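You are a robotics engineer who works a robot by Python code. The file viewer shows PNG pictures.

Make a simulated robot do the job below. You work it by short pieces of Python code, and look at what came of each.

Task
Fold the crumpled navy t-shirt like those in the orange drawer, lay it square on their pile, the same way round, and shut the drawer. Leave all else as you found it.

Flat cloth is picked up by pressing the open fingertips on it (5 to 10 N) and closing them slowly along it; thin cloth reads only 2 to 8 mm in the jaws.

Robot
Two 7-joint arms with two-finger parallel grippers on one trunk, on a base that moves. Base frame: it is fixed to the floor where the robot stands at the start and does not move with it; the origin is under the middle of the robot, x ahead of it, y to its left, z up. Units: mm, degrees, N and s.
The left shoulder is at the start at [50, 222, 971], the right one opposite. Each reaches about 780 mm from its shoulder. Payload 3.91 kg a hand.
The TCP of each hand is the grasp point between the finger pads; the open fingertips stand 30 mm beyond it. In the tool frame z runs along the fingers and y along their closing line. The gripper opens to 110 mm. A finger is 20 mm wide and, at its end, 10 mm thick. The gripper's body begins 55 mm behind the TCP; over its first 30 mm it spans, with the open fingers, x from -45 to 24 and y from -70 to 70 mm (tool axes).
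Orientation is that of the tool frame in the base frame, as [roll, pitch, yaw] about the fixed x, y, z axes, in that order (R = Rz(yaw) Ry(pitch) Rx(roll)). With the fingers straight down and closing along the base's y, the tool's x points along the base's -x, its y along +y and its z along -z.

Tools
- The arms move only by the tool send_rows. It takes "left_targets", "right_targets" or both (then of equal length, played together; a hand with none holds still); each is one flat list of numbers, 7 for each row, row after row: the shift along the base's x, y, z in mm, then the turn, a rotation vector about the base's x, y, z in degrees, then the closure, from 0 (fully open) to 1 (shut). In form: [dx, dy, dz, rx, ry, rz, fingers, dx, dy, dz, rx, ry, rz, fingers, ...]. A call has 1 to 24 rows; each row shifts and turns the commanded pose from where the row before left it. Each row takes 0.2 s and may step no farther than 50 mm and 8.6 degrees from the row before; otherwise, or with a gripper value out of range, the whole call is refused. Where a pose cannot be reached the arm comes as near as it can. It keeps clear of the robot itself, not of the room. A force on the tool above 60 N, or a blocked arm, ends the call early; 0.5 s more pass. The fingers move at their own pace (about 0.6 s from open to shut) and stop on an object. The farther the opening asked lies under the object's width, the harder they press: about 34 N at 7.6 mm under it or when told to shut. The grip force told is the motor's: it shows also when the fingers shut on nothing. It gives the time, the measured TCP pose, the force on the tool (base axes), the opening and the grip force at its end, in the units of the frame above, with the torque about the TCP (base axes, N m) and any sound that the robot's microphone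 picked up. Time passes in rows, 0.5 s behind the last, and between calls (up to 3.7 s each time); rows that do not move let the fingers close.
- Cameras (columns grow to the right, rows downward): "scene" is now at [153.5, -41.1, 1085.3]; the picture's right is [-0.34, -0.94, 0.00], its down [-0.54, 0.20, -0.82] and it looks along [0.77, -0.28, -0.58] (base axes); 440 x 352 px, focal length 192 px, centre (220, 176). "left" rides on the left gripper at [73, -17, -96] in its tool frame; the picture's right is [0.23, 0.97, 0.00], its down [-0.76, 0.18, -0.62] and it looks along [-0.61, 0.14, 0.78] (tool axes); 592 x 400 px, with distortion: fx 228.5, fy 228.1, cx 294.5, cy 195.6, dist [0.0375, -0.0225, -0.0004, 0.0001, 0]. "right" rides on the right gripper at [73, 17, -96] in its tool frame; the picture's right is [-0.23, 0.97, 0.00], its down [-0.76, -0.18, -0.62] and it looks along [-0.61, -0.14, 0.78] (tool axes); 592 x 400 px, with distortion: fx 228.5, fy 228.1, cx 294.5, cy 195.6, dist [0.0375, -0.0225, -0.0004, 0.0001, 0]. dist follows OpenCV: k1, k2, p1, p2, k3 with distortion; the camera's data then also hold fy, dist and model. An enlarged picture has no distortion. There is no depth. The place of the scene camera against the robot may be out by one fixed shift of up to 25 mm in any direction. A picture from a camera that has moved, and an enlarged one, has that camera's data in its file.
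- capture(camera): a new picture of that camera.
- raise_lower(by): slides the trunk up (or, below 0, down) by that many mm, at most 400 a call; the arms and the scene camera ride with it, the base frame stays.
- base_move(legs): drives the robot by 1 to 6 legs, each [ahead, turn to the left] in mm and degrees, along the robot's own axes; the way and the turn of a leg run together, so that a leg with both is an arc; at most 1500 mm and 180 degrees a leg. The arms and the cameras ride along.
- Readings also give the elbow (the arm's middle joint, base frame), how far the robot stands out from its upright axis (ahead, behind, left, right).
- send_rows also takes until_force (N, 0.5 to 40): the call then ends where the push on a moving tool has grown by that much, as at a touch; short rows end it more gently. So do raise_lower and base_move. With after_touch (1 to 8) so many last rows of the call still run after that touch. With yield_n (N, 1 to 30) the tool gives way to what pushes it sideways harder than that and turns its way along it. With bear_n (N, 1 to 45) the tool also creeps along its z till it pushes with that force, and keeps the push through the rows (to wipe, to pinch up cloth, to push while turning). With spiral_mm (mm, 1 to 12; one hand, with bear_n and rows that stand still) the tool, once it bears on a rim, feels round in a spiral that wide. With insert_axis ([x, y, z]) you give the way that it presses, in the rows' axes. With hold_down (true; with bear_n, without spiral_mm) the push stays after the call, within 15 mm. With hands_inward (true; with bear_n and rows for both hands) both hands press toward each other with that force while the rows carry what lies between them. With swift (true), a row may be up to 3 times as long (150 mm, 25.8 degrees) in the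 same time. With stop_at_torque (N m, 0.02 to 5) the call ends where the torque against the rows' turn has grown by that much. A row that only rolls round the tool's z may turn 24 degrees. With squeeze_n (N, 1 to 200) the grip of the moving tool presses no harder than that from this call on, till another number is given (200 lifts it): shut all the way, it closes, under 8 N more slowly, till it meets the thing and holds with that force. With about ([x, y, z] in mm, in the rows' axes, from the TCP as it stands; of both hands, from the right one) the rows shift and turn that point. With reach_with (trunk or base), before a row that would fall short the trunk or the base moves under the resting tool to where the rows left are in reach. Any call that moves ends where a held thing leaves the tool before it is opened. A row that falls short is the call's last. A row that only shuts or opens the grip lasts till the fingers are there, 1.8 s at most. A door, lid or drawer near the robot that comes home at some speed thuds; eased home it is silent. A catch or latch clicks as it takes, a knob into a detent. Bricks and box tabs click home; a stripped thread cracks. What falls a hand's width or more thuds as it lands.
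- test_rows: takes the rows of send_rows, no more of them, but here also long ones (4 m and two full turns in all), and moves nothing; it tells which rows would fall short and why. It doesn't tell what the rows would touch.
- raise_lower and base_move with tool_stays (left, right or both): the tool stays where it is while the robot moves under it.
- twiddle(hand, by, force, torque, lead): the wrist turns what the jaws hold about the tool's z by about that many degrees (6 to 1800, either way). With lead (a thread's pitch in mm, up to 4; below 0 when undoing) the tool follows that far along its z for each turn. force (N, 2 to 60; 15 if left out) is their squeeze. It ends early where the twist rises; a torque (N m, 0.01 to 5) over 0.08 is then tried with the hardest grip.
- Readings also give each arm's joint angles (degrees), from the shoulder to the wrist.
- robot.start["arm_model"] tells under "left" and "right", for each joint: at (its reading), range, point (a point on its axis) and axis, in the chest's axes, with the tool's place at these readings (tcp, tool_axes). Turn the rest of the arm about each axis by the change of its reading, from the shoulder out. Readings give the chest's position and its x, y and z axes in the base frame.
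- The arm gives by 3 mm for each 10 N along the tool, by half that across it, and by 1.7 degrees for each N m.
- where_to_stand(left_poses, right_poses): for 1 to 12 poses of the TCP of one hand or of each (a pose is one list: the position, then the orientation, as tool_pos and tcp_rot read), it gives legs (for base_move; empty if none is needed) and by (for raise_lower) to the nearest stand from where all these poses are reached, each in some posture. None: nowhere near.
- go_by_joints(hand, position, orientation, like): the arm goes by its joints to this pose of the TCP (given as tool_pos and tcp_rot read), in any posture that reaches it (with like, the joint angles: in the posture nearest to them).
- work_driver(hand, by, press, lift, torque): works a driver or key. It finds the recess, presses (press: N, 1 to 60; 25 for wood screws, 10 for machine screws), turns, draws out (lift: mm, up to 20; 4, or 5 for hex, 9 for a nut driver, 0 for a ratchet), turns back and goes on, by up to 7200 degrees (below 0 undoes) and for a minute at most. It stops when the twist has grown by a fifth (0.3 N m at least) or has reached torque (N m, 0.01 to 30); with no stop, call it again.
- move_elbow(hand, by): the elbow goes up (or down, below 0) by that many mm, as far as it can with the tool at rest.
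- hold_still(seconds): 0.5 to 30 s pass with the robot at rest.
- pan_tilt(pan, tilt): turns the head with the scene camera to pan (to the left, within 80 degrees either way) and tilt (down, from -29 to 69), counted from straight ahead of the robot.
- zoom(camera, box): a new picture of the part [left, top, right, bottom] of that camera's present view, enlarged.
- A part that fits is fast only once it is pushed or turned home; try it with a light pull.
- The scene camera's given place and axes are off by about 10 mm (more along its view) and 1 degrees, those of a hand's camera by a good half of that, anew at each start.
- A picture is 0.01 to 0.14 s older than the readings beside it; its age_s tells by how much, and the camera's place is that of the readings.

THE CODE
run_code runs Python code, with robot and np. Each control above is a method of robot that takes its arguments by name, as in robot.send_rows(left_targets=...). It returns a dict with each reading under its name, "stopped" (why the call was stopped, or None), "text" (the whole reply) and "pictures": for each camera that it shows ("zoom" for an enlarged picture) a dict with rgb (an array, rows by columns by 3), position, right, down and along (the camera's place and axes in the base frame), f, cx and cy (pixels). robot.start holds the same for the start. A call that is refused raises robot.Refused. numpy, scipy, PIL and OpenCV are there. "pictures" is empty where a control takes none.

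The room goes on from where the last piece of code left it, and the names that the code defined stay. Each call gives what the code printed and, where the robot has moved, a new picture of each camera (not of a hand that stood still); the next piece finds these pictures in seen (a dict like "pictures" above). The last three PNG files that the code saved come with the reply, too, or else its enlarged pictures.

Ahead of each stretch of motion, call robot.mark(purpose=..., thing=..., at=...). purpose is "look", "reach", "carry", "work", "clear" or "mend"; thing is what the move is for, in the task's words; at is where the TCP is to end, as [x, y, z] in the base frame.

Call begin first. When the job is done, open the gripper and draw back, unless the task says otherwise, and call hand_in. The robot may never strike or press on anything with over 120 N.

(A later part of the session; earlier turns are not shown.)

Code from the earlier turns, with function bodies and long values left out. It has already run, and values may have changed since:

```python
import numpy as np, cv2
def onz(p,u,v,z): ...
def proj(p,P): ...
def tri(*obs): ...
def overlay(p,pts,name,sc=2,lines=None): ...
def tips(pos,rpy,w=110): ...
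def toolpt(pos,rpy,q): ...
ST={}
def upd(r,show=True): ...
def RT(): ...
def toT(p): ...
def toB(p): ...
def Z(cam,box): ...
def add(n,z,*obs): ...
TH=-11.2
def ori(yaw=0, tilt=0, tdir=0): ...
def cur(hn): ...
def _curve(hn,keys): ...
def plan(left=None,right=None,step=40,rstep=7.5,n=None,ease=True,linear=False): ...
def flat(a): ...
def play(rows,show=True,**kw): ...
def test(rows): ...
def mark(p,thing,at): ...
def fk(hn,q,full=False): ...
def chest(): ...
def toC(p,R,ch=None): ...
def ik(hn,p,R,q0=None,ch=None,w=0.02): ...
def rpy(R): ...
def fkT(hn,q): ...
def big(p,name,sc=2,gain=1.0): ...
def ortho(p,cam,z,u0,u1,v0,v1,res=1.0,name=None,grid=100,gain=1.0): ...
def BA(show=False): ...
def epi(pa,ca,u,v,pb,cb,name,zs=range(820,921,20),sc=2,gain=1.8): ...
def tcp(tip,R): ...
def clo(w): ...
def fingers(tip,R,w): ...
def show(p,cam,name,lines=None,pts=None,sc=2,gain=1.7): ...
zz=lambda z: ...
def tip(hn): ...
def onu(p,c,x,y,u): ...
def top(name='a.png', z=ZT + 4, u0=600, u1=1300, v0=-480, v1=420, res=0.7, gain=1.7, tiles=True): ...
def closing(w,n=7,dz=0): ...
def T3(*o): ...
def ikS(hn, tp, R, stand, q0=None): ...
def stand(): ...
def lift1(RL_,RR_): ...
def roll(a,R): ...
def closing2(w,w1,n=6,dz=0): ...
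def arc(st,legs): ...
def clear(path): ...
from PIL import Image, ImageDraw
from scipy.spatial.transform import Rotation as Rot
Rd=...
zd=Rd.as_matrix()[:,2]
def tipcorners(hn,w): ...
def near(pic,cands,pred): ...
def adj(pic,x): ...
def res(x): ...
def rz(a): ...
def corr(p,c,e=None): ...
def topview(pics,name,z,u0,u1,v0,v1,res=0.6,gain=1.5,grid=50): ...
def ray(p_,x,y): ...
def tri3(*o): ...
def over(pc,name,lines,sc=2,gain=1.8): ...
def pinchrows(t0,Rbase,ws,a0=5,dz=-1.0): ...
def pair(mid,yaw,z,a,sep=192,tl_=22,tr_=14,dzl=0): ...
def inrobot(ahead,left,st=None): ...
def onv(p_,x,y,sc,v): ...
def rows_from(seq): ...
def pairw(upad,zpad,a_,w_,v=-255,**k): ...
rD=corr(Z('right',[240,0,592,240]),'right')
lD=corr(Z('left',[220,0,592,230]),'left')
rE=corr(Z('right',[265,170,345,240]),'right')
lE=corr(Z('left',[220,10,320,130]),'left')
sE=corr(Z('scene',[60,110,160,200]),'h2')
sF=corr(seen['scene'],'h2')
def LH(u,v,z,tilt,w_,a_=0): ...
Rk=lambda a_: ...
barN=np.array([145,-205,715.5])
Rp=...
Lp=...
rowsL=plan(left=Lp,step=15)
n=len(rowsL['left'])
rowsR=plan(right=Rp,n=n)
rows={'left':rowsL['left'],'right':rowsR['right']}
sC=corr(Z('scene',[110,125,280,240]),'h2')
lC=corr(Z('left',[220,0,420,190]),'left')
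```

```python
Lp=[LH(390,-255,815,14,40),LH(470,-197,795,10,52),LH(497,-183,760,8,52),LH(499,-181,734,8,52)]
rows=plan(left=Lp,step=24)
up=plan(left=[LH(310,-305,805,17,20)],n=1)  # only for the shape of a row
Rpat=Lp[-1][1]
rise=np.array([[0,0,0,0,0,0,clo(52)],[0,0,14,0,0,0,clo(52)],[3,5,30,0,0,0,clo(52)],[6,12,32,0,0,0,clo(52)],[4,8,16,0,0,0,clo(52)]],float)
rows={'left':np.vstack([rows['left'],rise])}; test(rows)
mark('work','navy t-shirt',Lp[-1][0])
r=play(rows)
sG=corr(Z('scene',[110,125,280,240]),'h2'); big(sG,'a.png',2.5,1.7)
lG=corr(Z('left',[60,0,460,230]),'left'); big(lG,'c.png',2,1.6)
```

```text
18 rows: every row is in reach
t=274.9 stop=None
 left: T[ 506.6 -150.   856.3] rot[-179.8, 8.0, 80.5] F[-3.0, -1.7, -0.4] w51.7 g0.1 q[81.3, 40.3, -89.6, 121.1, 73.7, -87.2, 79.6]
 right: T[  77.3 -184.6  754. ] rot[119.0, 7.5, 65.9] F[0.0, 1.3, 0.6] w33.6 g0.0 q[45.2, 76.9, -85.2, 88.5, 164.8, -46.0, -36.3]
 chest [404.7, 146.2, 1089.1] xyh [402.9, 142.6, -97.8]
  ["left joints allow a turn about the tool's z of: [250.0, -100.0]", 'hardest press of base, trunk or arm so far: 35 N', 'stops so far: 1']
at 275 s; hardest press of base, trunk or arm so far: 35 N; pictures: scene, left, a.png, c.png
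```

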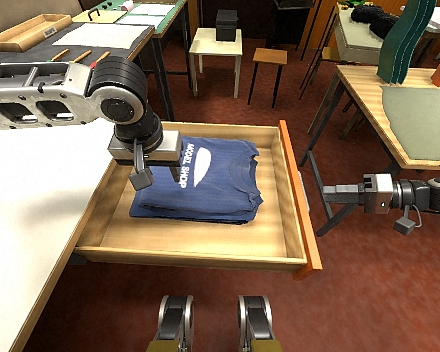

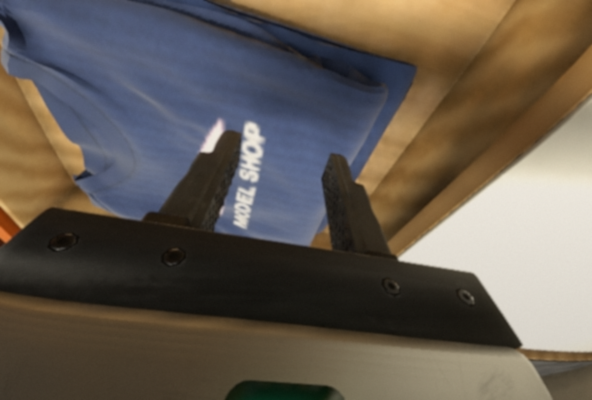

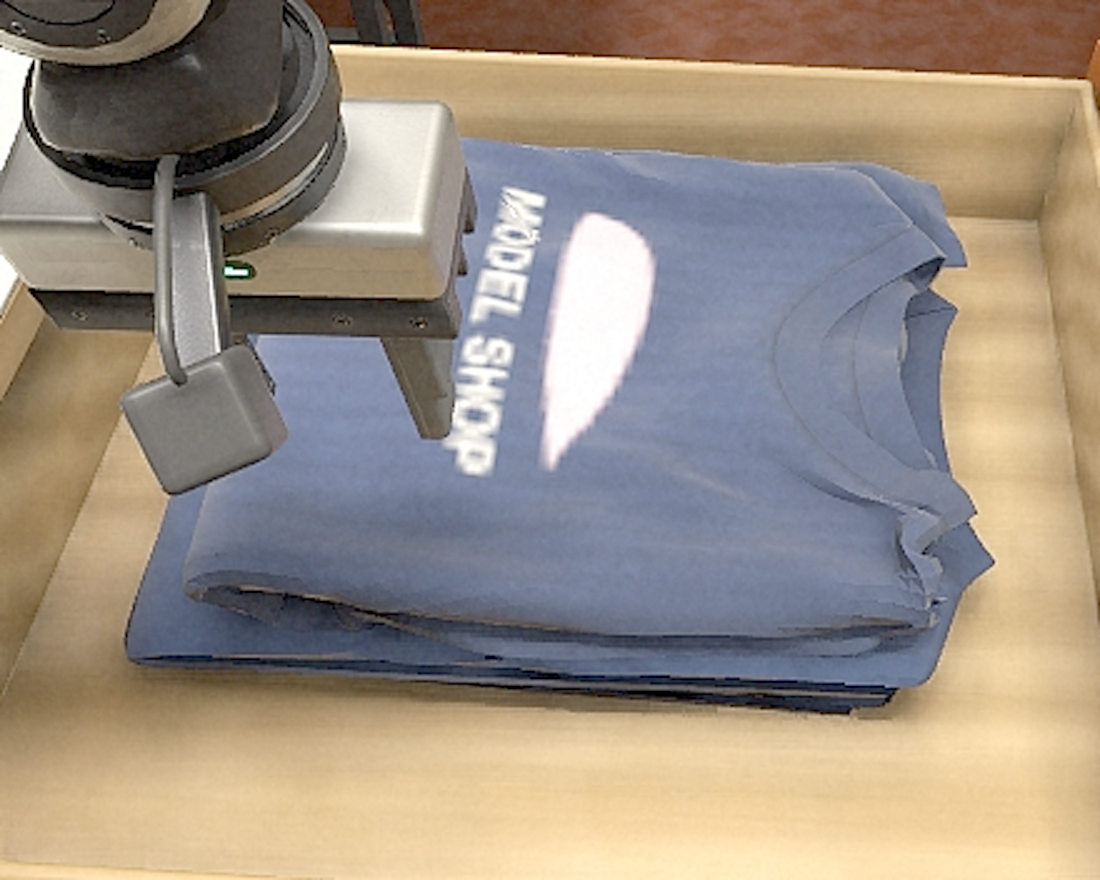

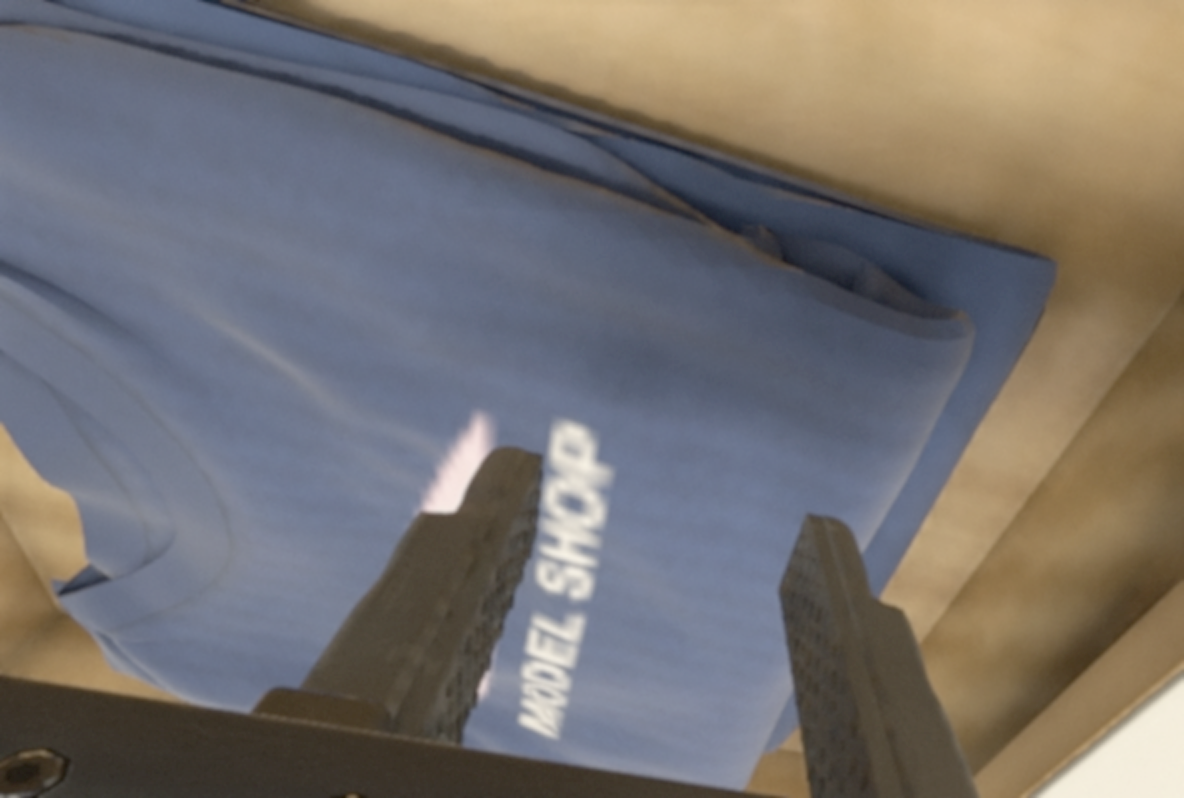

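```python
print('P',tri3((sG,459,472,2.5),(lG,597,425,2)),'pink tip',tri3((sG,548,469,2.5),(lG,482,411,2)),'M',tri3((sG,503,187,2.5),(lG,556,737,2)))
print('near fold corner top',tri3((sG,203,573,2.5),(lG,955,338,2)),'side',tri3((sG,355,608,2.5),(lG,750,248,2)),'collar far',tri3((sG,945,258,2.5),(lG,57,594,2)))
print('collar front',tri3((sG,775,350,2.5),(lG,231,540,2)))
sH=corr(Z('scene',[122,125,275,232]),'h2')
im=topview([sC],'a.png',740,220,680,-440,-80,res=0.55,gain=1.6,grid=20)
d=ImageDraw.Draw(im)
pile=np.array([(630,-111),(637,-250),(637,-380),(500,-385),(325,-394),(305,-335),(288,-322),(300,-252),(283,-177),(300,-160),(313,-120),(630,-111)],float)-[23,0]
d.line([((-80-v)/0.55,(680-u)/0.55) for u,v in pile],fill=(0,255,0),width=2); im.save('a.png')
rH=corr(Z('right',[240,0,360,210]),'right'); 
over(rH,'b.png',[[toB(np.array(P,float)) for P in ([182,-146,715.5],[145,-146,715.5],[145,-286,715.5],[182,-286,715.5])]],2,1.2)
```

```text
P (array([ 483.7, -186. ,  745.1]), [1.0, 1.0]) pink tip (array([ 447.8, -192.2,  742.8]), [0.4, 0.4]) M (array([ 490.1, -349.7,  752.5]), [0.4, 0.4])
near fold corner top (array([ 568.9, -126.2,  758.8]), [1.8, 1.8]) side (array([ 515.2, -127.1,  735.6]), [0.5, 0.5]) collar far (array([ 274.8, -329.4,  740.7]), [0.2, 0.2])
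collar front (array([ 355.8, -270.2,  740.8]), [3.6, 3.6])
at 275 s; hardest press of base, trunk or arm so far: 35 N; pictures: a.png, b.png
```

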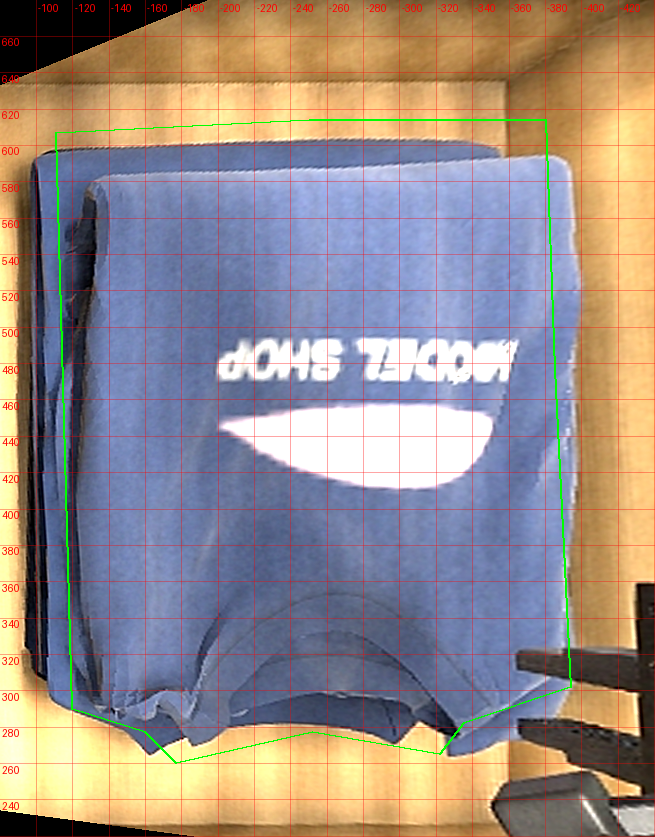

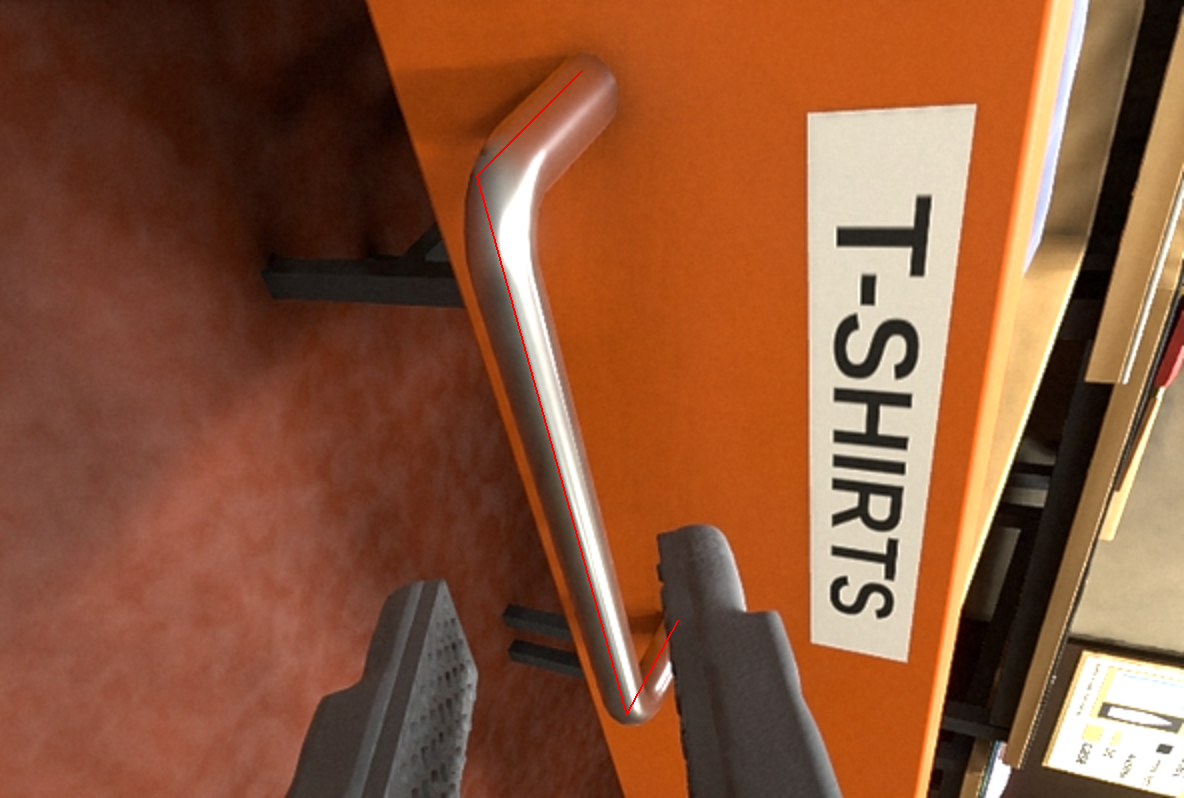

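```python
def hop(pts,hn='left'):
    out=[]; pp,Rp_=cur(hn); Zr=Rot.from_euler('z',TH,degrees=True)
    for p_,R__,g_ in pts:
        out.append(np.r_[toB(p_)-toB(pp),np.degrees((Zr*R__*Rp_.inv()*Zr.inv()).as_rotvec()),g_]); pp,Rp_=p_,R__
    return np.array(out)
pts=[(520,-155,812,40),(537,-156,785,30),(545,-157,757,30),(546,-157,737,30),(546,-157,732,30),(546,-158,752,30),(547,-178,778,30),(549,-215,784,30),(551,-247,772,30),(551,-255,748,30),(551,-255,732,30),(551,-255,732,30),
     (551,-256,752,30),(552,-278,778,30),(554,-316,784,30),(556,-349,772,30),(556,-357,748,30),(556,-357,732,30),(556,-357,732,30),(556,-356,755,30),(555,-346,792,34),(555,-328,832,38),(557,-302,868,42),(560,-270,900,46),(564,-240,928,50),(568,-216,950,50),(570,-206,960,50)]
Lp=[LH(u,v,z,8+max(0,z-800)/160*10,w_) for u,v,z,w_ in pts]
rl=hop(Lp)
barN=np.array([146.5,-205,715.5]); HGn=barN-zd*12
rr_=plan(right=[(HGn,Rd,0.70)],n=5)['right']
rr_=np.vstack([np.tile([0,0,0,0,0,0,0.70],(len(rl)-5,1)),rr_])
rows={'left':rl,'right':rr_}; test(rows)
mark('work','navy t-shirt',Lp[17][0])
r=play({k:v_[:20] for k,v_ in rows.items() if k=='left'},show=False); print(r['stopped'])
if r['stopped'] is None:
    mark('reach','orange drawer handle',HGn)
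    r=play({k:v_[20:] for k,v_ in rows.items()})
sG=corr(Z('scene',[110,125,280,240]),'h2'); big(sG,'a.png',2.5,1.7)
```

```text
27 rows: every row is in reach
None
t=281.4 stop=None
 left: T[ 570.  -196.7  988.4] rot[179.5, 17.8, 80.2] F[-0.6, 0.7, -0.1] w49.8 g0.0 q[96.6, 50.0, -81.5, 118.6, 83.6, -93.2, 66.2]
 right: T[ 136.3 -202.2  720.6] rot[119.0, 7.4, 65.8] F[-0.5, 0.1, 0.3] w33.6 g0.0 q[32.0, 66.2, -69.1, 86.9, 151.9, -39.9, -27.6]
 chest [404.6, 146.0, 1090.6] xyh [402.9, 142.6, -97.8]
  ["left joints allow a turn about the tool's z of: [230.0, -100.0]", "right joints allow a turn about the tool's z of: [200.0, -160.0]", 'hardest press of base, trunk or arm so far: 35 N', 'stops so far: 1']
at 281 s; hardest press of base, trunk or arm so far: 35 N; pictures: scene, right, left, a.png
```

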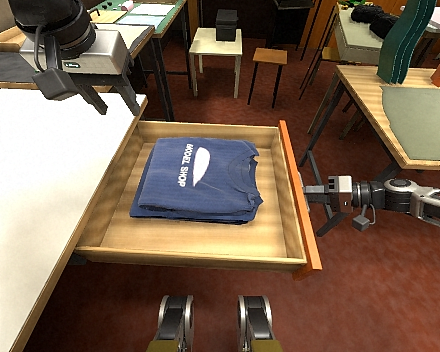

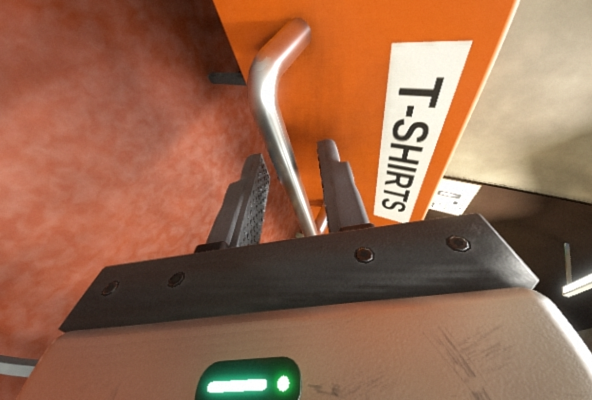

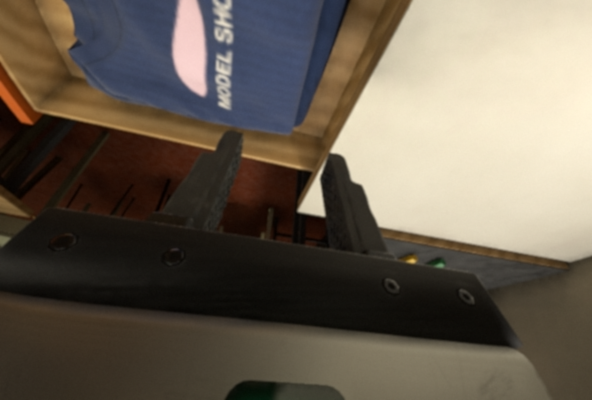

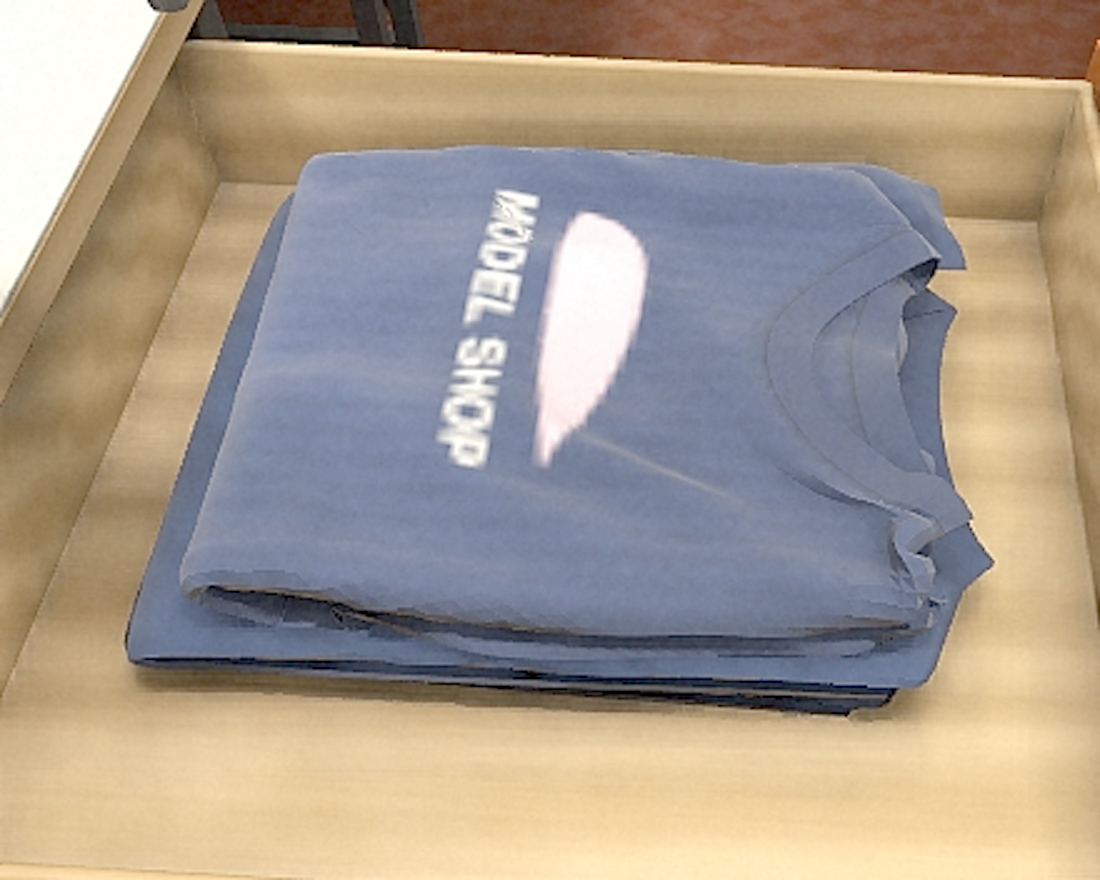

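```python
lG=corr(Z('left',[50,0,370,150]),'left'); big(lG,'c.png',2,1.7)
ims=[topview([p_],'a.png',738,220,680,-440,-80,res=0.6,gain=g,grid=20) for p_,g in ((sG,1.6),(lG,1.7))]
im=Image.new('RGB',(ims[0].width*2,ims[0].height))
for i,x in enumerate(ims):
    d=ImageDraw.Draw(x); d.line([((-80-v)/0.6,(680-u)/0.6) for u,v in pile],fill=(0,255,0),width=2); im.paste(x,(i*x.width,0))
im.save('a.png')
p0_,R0_=cur('right')
test(plan(right=[(np.array([607,p0_[1],p0_[2]]),R0_,1.0)],step=26))
```

```text
21 rows: every row is in reach
at 281 s; hardest press of base, trunk or arm so far: 35 N; pictures: scene, c.png, a.png
```

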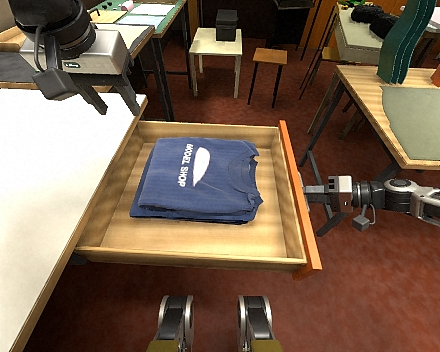

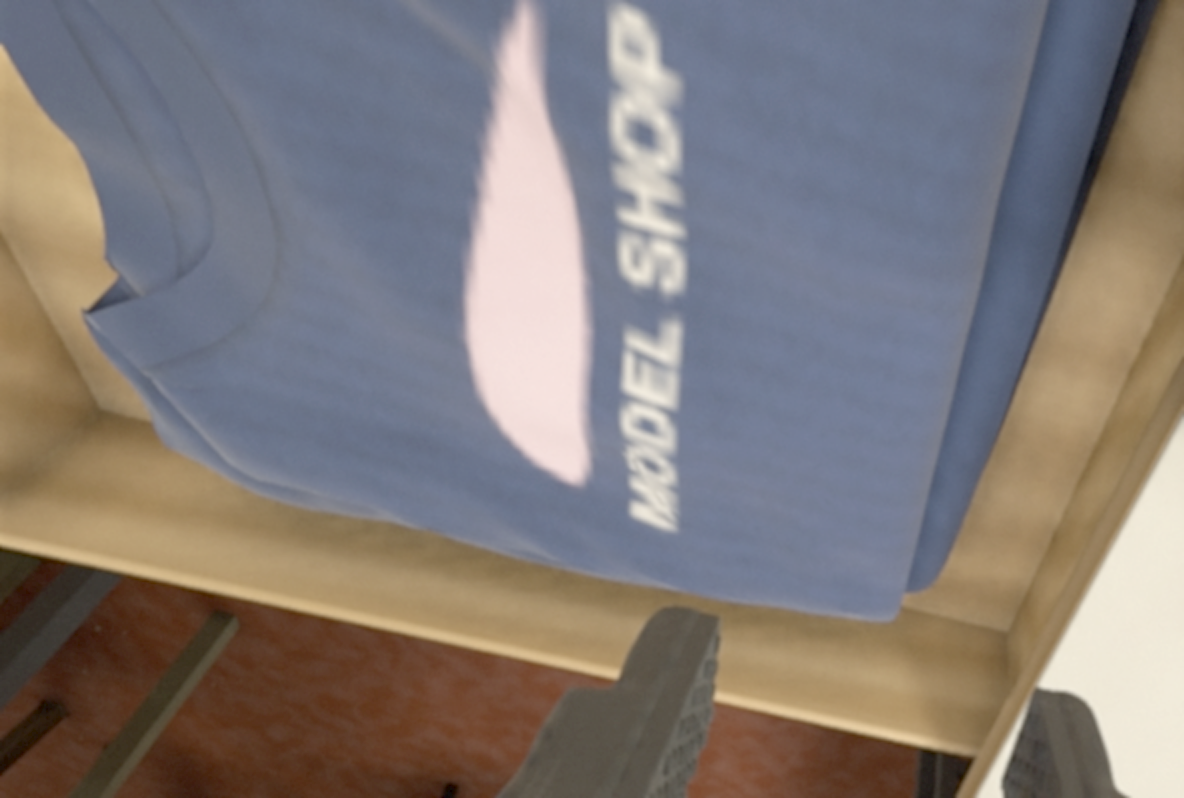

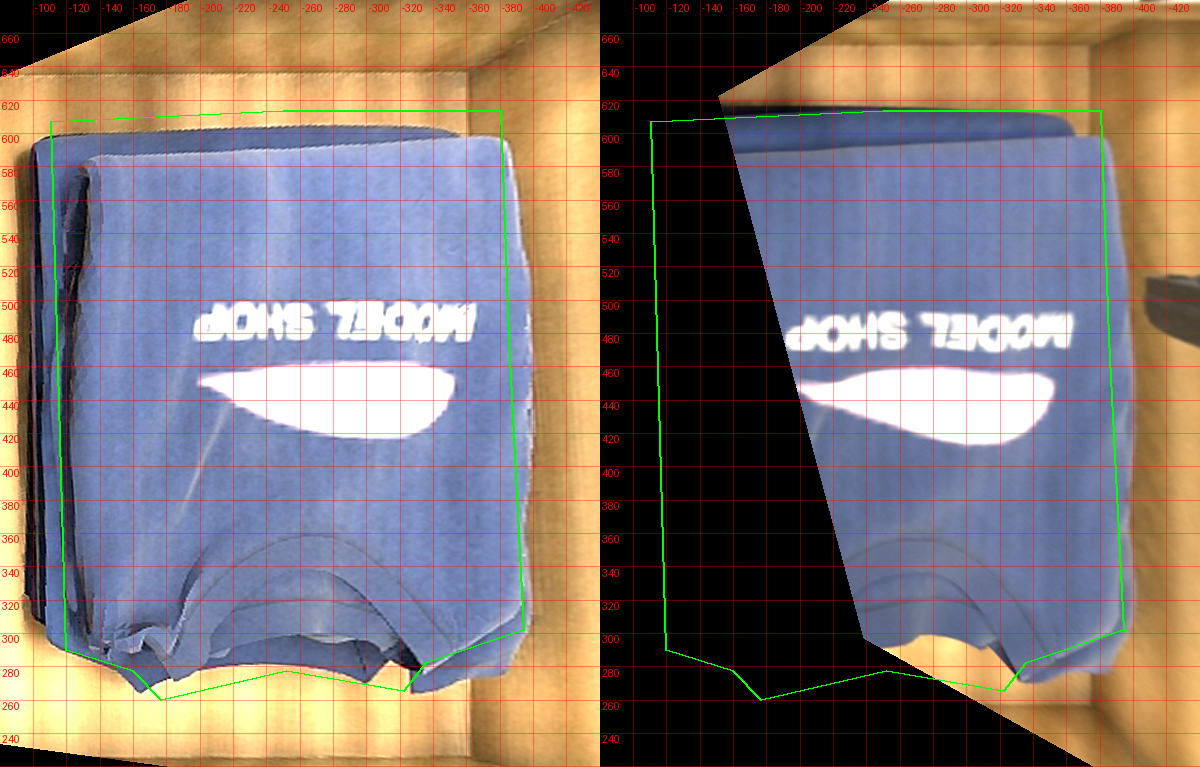

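```python
mark('work','orange drawer',[607,-202,721])
r=play({'right':np.array([[0,0,0,0,0,0,1.0]])},show=False,squeeze_n=200)
print(ST['right_grip_width'],ST['right_gripper_force'],ST['right_contact_force'])
if 8<ST['right_grip_width']<16:
    eu=toB(np.array([1.,0,0])); D_=597-p0_[0]
    prof=np.array([6,14,22]+[28]*13+[24,19,14,9,5,3],float); prof*=D_/prof.sum()
    rows={'right':np.array([np.r_[eu*s_,0,0,0,1.0] for s_ in prof])}
    r=play(rows,yield_n=8); print(r.get('heard'))
    if r['stopped'] is None:
        rows={'right':np.array([np.r_[eu*1.2,0,0,0,1.0]]*12)}
        r=play(rows,until_force=8); print(r.get('heard'))
```

```text
11.8 34.1 [-0.6, -0.1, -2.5]
t=287.2 stop=None
 left: T[ 569.9 -197.4  987.6] rot[179.6, 17.7, 80.2] F[-0.7, 0.6, 0.1] w49.8 g0.0 q[96.5, 49.8, -81.6, 118.4, 83.6, -93.2, 66.2]
 right: T[ 597.5 -201.3  720.5] rot[119.8, 7.9, 65.6] F[-3.3, 2.6, -5.1] w11.8 g33.8 q[70.8, -5.4, -123.3, 68.3, 146.4, 12.5, 23.0]
 chest [404.8, 145.8, 1090.6] xyh [402.9, 142.6, -97.8]
  ["right joints allow a turn about the tool's z of: [170.0, -230.0]", 'hardest press of base, trunk or arm so far: 35 N', 'stops so far: 1']
None
t=290.2 stop=stopped in row 12 (right hand): the force on the tool changed by as much as was asked; the commanded pose now lies on the row's line, as far along as the tool got
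 left: T[ 570.  -197.2  987.6] rot[179.5, 17.7, 80.2] F[-0.8, 0.7, 0.4] w49.8 g0.1 q[96.5, 49.8, -81.6, 118.4, 83.6, -93.1, 66.2]
 right: T[ 607.  -201.2  720.5] rot[119.8, 7.9, 65.6] F[-3.8, 2.9, -0.5] w11.8 g34.4 q[70.5, -7.2, -123.5, 66.1, 146.9, 11.9, 23.2]
 chest [404.8, 145.9, 1090.6] xyh [403.0, 142.6, -97.8]
  ["right joints allow a turn about the tool's z of: [170.0, -240.0]", 'hardest press of base, trunk or arm so far: 35 N', 'stops so far: 1', "stopped in row 12 (right hand): the force on the tool changed by as much as was asked; the commanded pose now lies on the row's line, as far along as the tool got"]
None
at 290 s; hardest press of base, trunk or arm so far: 35 N; pictures: scene, right
```

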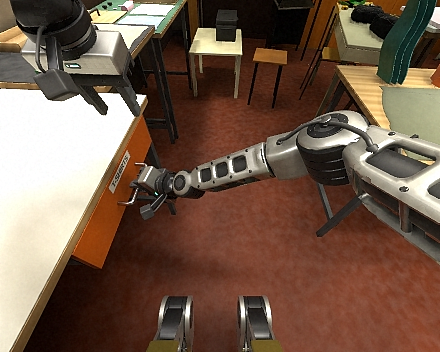

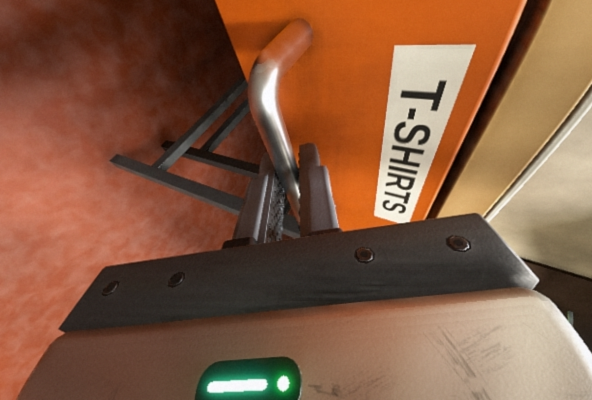

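```python
p0_,R0_=cur('right')
rows=plan(right=[(p0_-zd*55,R0_,0.68),(p0_-zd*130+[-30,10,25],R0_,0.45),(p0_-zd*170+[-90,25,50],R0_,0.3)],step=30)
rows['right']=np.vstack([[0,0,0,0,0,0,0.69],rows['right']]); rows['right'][1:4,6]=0.68
test(rows)
mark('clear','orange drawer handle',p0_-zd*170+[-90,25,50])
r=play(rows); print(r.get('heard'))
sG=corr(Z('scene',[50,90,200,290]),'h2')
over(sG,'a.png',[[toB(np.array(P,float)) for P in ([653,-146,715.5],[616,-146,715.5],[616,-286,715.5],[653,-286,715.5])],[toB(np.array(P,float)) for P in ([653,7,785],[653,7,671],[653,-438,671],[653,-438,785])]],2.5,1.4)
lG=corr(Z('left',[200,0,450,225]),'left'); big(lG,'b.png',2,1.3)
```

```text
12 rows: every row is in reach
t=294.0 stop=None
 left: T[ 569.7 -197.1  987.8] rot[179.5, 17.7, 80.2] F[-0.9, 0.6, 0.4] w49.8 g0.0 q[96.5, 49.8, -81.6, 118.4, 83.6, -93.1, 66.2]
 right: T[ 375.  -131.9  853.8] rot[119.4, 7.9, 65.3] F[0.2, -0.2, -0.5] w77.7 g0.1 q[101.3, 38.3, -137.5, 129.0, 146.8, 22.1, 17.1]
 chest [404.7, 146.2, 1090.6] xyh [402.9, 142.6, -97.8]
  ["right joints allow a turn about the tool's z of: [170.0, -210.0]", 'hardest press of base, trunk or arm so far: 35 N', 'stops so far: 1']
None
at 294 s; hardest press of base, trunk or arm so far: 35 N; pictures: scene, right, a.png, b.png
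```

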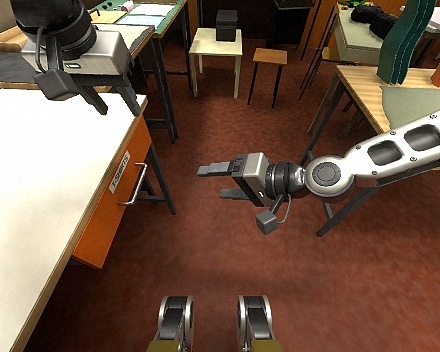

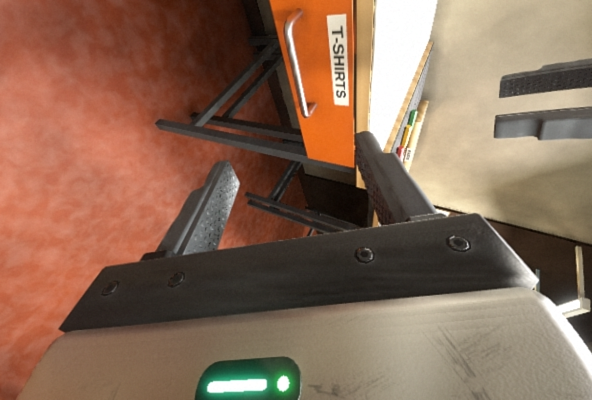

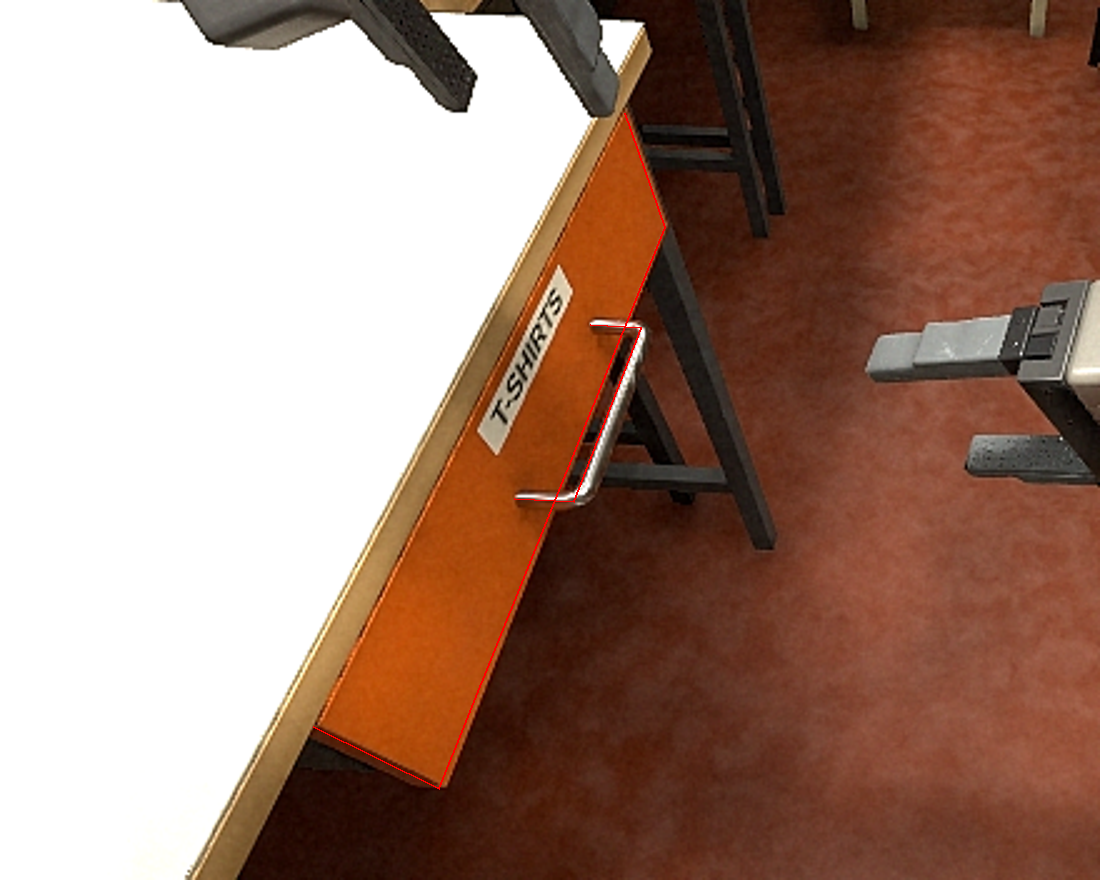

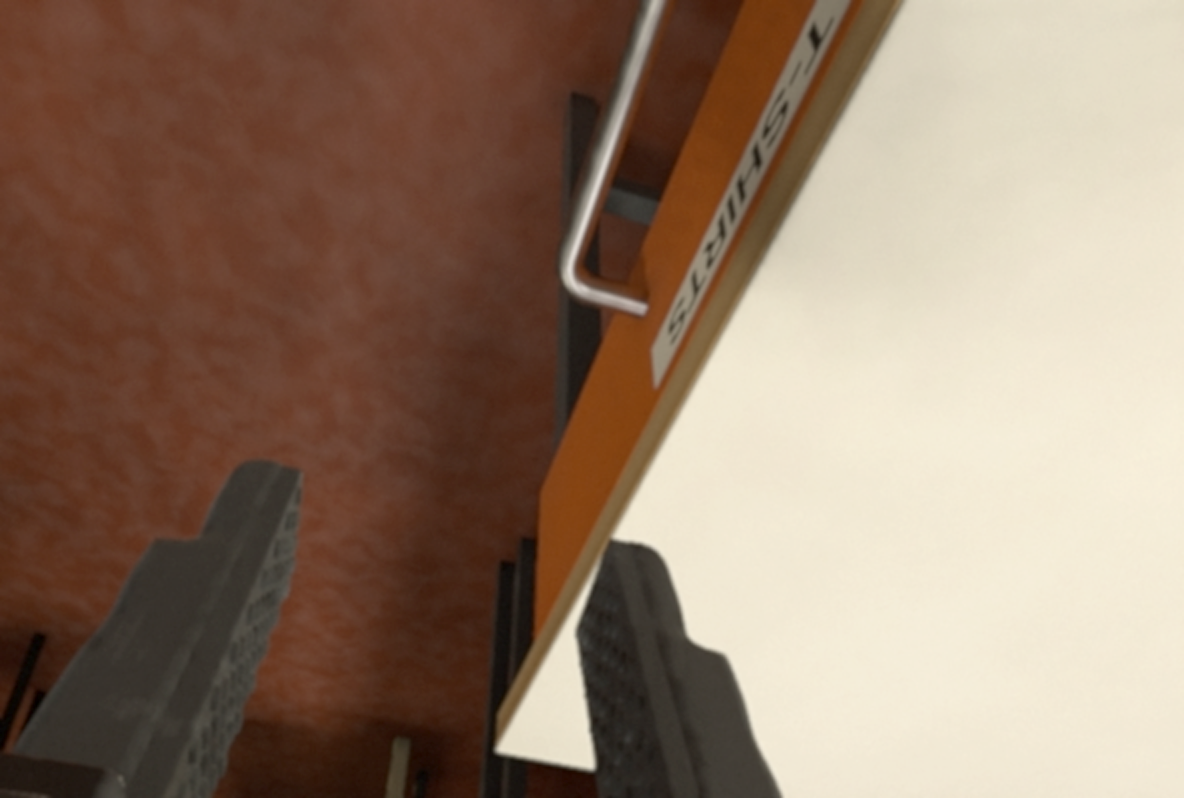

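Request:
hand_in()

```text
Handed in.
```

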